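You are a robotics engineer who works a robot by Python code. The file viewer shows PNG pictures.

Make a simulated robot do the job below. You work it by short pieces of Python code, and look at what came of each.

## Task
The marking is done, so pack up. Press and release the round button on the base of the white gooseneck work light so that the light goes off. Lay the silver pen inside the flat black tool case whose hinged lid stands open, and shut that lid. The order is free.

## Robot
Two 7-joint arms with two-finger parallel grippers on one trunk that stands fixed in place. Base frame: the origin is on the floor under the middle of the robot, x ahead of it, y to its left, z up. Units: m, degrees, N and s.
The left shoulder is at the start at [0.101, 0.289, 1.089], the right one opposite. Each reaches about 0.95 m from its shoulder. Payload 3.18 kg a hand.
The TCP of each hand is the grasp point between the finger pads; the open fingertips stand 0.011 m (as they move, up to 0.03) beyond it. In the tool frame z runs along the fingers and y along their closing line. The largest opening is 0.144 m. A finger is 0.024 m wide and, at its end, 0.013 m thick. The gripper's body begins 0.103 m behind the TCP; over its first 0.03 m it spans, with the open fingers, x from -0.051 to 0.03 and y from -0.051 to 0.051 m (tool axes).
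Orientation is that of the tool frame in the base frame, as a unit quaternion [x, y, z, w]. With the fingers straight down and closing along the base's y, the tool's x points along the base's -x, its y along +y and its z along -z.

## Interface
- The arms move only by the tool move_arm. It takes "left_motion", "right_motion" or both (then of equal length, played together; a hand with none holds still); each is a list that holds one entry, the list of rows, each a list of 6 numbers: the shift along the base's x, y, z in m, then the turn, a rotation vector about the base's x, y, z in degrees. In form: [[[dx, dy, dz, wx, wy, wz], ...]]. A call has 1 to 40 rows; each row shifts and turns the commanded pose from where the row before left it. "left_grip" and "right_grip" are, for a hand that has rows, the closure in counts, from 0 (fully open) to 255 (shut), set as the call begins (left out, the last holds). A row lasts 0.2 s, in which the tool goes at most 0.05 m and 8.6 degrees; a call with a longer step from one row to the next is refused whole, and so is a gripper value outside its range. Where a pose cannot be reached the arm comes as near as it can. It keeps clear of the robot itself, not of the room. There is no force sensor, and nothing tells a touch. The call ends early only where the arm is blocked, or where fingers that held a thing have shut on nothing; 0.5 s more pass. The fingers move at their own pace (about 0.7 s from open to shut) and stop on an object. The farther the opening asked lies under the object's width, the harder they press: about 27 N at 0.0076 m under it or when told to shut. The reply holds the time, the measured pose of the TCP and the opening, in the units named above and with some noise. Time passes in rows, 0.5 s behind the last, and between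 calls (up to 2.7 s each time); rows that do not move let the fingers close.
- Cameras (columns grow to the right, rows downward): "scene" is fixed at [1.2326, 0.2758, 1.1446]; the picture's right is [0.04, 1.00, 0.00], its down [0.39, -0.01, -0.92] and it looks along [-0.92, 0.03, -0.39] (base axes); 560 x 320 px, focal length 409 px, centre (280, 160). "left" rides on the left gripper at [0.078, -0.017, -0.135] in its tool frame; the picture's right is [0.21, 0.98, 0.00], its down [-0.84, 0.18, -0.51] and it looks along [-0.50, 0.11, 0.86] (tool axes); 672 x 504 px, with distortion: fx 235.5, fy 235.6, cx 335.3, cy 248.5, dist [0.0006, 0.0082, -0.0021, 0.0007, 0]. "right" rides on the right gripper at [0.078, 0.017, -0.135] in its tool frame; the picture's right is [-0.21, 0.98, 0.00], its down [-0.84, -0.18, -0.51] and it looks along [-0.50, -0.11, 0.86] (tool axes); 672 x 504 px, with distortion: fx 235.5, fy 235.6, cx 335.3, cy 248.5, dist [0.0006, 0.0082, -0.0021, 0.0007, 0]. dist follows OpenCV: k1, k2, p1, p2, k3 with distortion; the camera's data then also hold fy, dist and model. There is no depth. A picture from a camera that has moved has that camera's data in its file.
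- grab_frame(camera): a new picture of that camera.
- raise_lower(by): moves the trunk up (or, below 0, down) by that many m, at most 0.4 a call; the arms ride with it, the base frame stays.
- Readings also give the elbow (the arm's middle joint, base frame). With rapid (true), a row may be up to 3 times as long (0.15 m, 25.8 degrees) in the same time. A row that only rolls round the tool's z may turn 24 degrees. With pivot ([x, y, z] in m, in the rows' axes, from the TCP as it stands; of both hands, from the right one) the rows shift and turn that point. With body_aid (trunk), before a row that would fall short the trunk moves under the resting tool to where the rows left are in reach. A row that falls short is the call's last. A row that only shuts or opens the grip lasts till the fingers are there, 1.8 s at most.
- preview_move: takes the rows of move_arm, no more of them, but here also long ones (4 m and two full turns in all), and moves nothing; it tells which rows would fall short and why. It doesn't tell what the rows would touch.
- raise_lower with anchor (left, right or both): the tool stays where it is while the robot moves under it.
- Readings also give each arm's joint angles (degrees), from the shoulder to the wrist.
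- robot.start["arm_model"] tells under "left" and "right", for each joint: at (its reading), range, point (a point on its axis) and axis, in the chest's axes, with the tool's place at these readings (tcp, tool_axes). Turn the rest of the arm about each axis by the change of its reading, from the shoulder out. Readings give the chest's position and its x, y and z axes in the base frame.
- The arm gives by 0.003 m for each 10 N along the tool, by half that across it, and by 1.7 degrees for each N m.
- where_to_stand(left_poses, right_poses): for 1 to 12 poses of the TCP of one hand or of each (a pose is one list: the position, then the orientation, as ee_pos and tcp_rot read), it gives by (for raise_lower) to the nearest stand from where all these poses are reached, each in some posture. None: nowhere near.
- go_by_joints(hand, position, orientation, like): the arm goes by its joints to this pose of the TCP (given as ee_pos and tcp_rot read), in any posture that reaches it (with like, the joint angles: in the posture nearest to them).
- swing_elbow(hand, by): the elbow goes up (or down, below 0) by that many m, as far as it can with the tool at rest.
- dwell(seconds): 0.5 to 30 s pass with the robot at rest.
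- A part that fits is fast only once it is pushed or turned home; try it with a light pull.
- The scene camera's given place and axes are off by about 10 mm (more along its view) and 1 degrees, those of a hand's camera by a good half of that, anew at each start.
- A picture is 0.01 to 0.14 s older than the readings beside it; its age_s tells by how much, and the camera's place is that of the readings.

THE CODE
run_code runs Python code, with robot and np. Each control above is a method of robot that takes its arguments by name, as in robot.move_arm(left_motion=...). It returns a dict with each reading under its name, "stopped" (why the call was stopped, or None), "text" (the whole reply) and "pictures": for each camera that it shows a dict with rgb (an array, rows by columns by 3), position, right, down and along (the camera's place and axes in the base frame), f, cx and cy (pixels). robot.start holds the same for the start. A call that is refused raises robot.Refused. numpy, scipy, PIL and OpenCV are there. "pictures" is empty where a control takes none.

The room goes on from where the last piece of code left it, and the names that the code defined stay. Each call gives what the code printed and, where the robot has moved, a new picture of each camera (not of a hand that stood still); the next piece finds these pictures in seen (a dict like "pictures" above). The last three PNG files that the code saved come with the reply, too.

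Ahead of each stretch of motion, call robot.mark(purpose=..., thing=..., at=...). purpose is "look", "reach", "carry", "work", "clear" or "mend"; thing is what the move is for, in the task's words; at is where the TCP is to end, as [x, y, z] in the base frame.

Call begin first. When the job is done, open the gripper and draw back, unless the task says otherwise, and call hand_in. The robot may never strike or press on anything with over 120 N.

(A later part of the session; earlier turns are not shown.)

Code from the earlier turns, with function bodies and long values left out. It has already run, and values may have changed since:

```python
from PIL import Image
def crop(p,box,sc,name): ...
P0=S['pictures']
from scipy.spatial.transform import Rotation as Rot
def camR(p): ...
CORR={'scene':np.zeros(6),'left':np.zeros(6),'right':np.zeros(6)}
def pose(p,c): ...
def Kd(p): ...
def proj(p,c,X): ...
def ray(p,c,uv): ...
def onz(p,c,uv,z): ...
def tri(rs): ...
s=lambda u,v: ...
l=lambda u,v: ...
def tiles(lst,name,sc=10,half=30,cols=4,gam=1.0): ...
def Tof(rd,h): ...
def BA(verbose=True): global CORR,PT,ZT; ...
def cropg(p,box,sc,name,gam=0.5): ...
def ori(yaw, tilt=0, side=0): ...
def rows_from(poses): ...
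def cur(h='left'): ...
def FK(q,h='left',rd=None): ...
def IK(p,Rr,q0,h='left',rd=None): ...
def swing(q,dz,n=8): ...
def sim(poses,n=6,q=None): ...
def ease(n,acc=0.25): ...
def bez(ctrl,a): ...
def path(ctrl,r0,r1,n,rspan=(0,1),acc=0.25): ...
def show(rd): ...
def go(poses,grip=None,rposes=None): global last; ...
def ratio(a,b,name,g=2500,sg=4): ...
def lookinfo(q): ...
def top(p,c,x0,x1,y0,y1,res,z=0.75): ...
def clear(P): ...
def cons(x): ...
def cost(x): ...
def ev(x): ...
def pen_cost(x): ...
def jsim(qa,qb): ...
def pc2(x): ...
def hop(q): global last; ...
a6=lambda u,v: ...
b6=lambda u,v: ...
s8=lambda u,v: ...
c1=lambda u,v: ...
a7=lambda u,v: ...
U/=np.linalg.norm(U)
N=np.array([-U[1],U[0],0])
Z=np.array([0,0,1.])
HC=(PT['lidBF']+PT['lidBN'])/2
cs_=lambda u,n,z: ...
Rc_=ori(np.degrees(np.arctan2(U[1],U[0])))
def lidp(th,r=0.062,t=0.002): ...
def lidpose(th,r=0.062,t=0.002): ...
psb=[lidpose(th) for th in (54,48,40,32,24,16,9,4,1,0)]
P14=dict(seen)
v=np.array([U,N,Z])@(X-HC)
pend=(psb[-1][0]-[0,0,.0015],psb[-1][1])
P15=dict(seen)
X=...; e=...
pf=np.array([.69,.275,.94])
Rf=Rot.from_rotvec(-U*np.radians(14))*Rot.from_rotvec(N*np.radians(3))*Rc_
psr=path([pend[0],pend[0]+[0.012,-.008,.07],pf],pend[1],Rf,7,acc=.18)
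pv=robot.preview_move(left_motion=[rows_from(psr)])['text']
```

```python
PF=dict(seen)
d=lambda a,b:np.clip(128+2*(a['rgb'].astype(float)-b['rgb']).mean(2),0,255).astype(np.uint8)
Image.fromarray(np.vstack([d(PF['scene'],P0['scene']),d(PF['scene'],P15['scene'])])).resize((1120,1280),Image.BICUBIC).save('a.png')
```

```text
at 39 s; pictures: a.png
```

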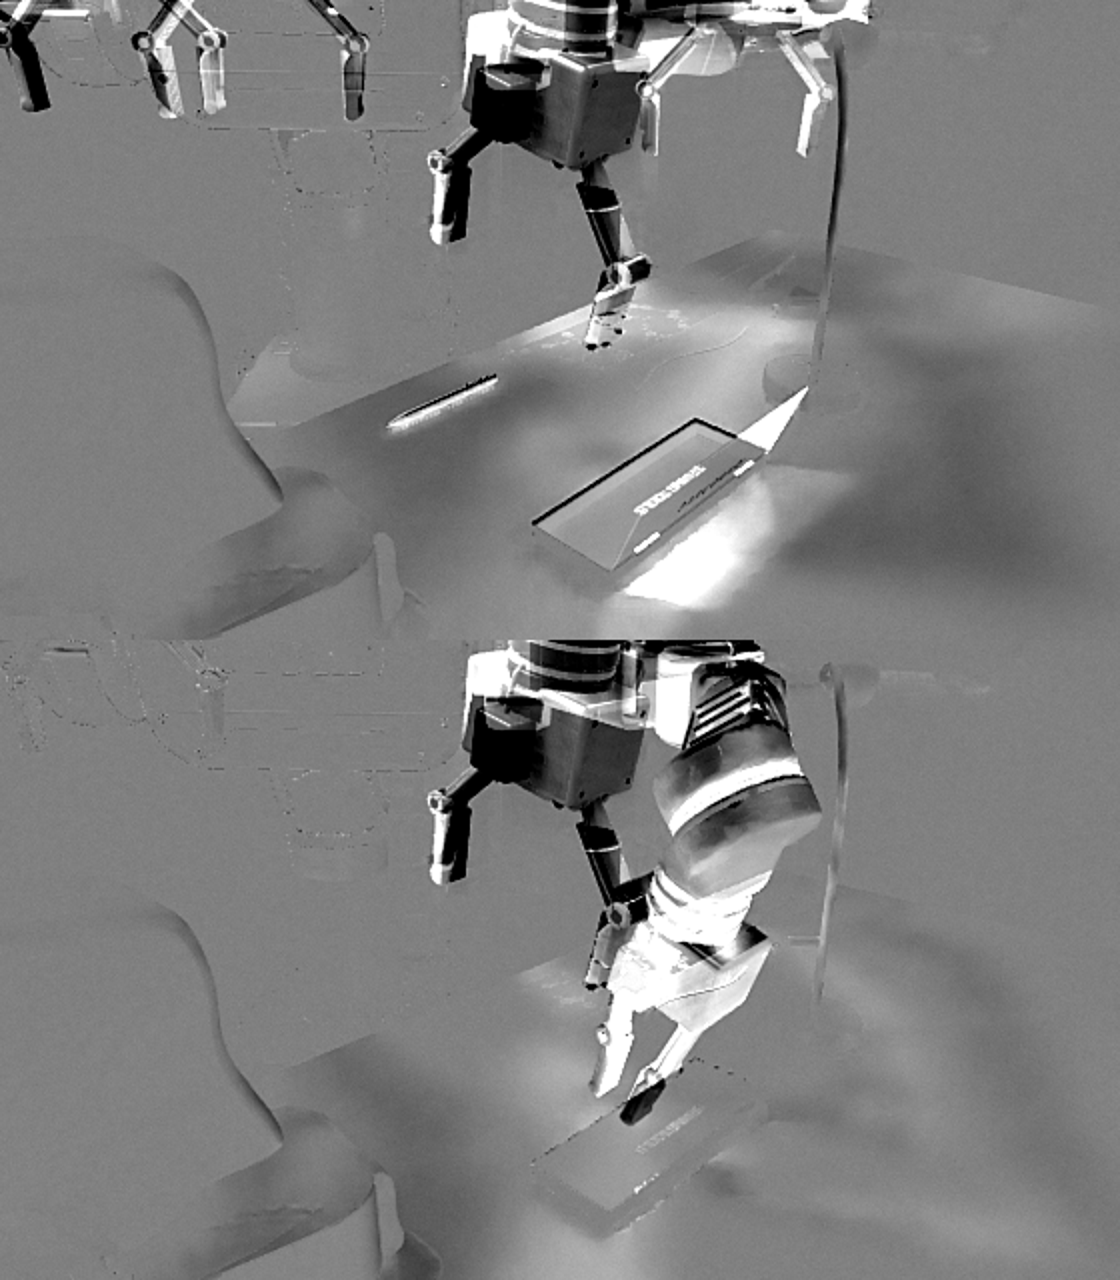

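Request:
hand_in()

```text
Handed in.
```

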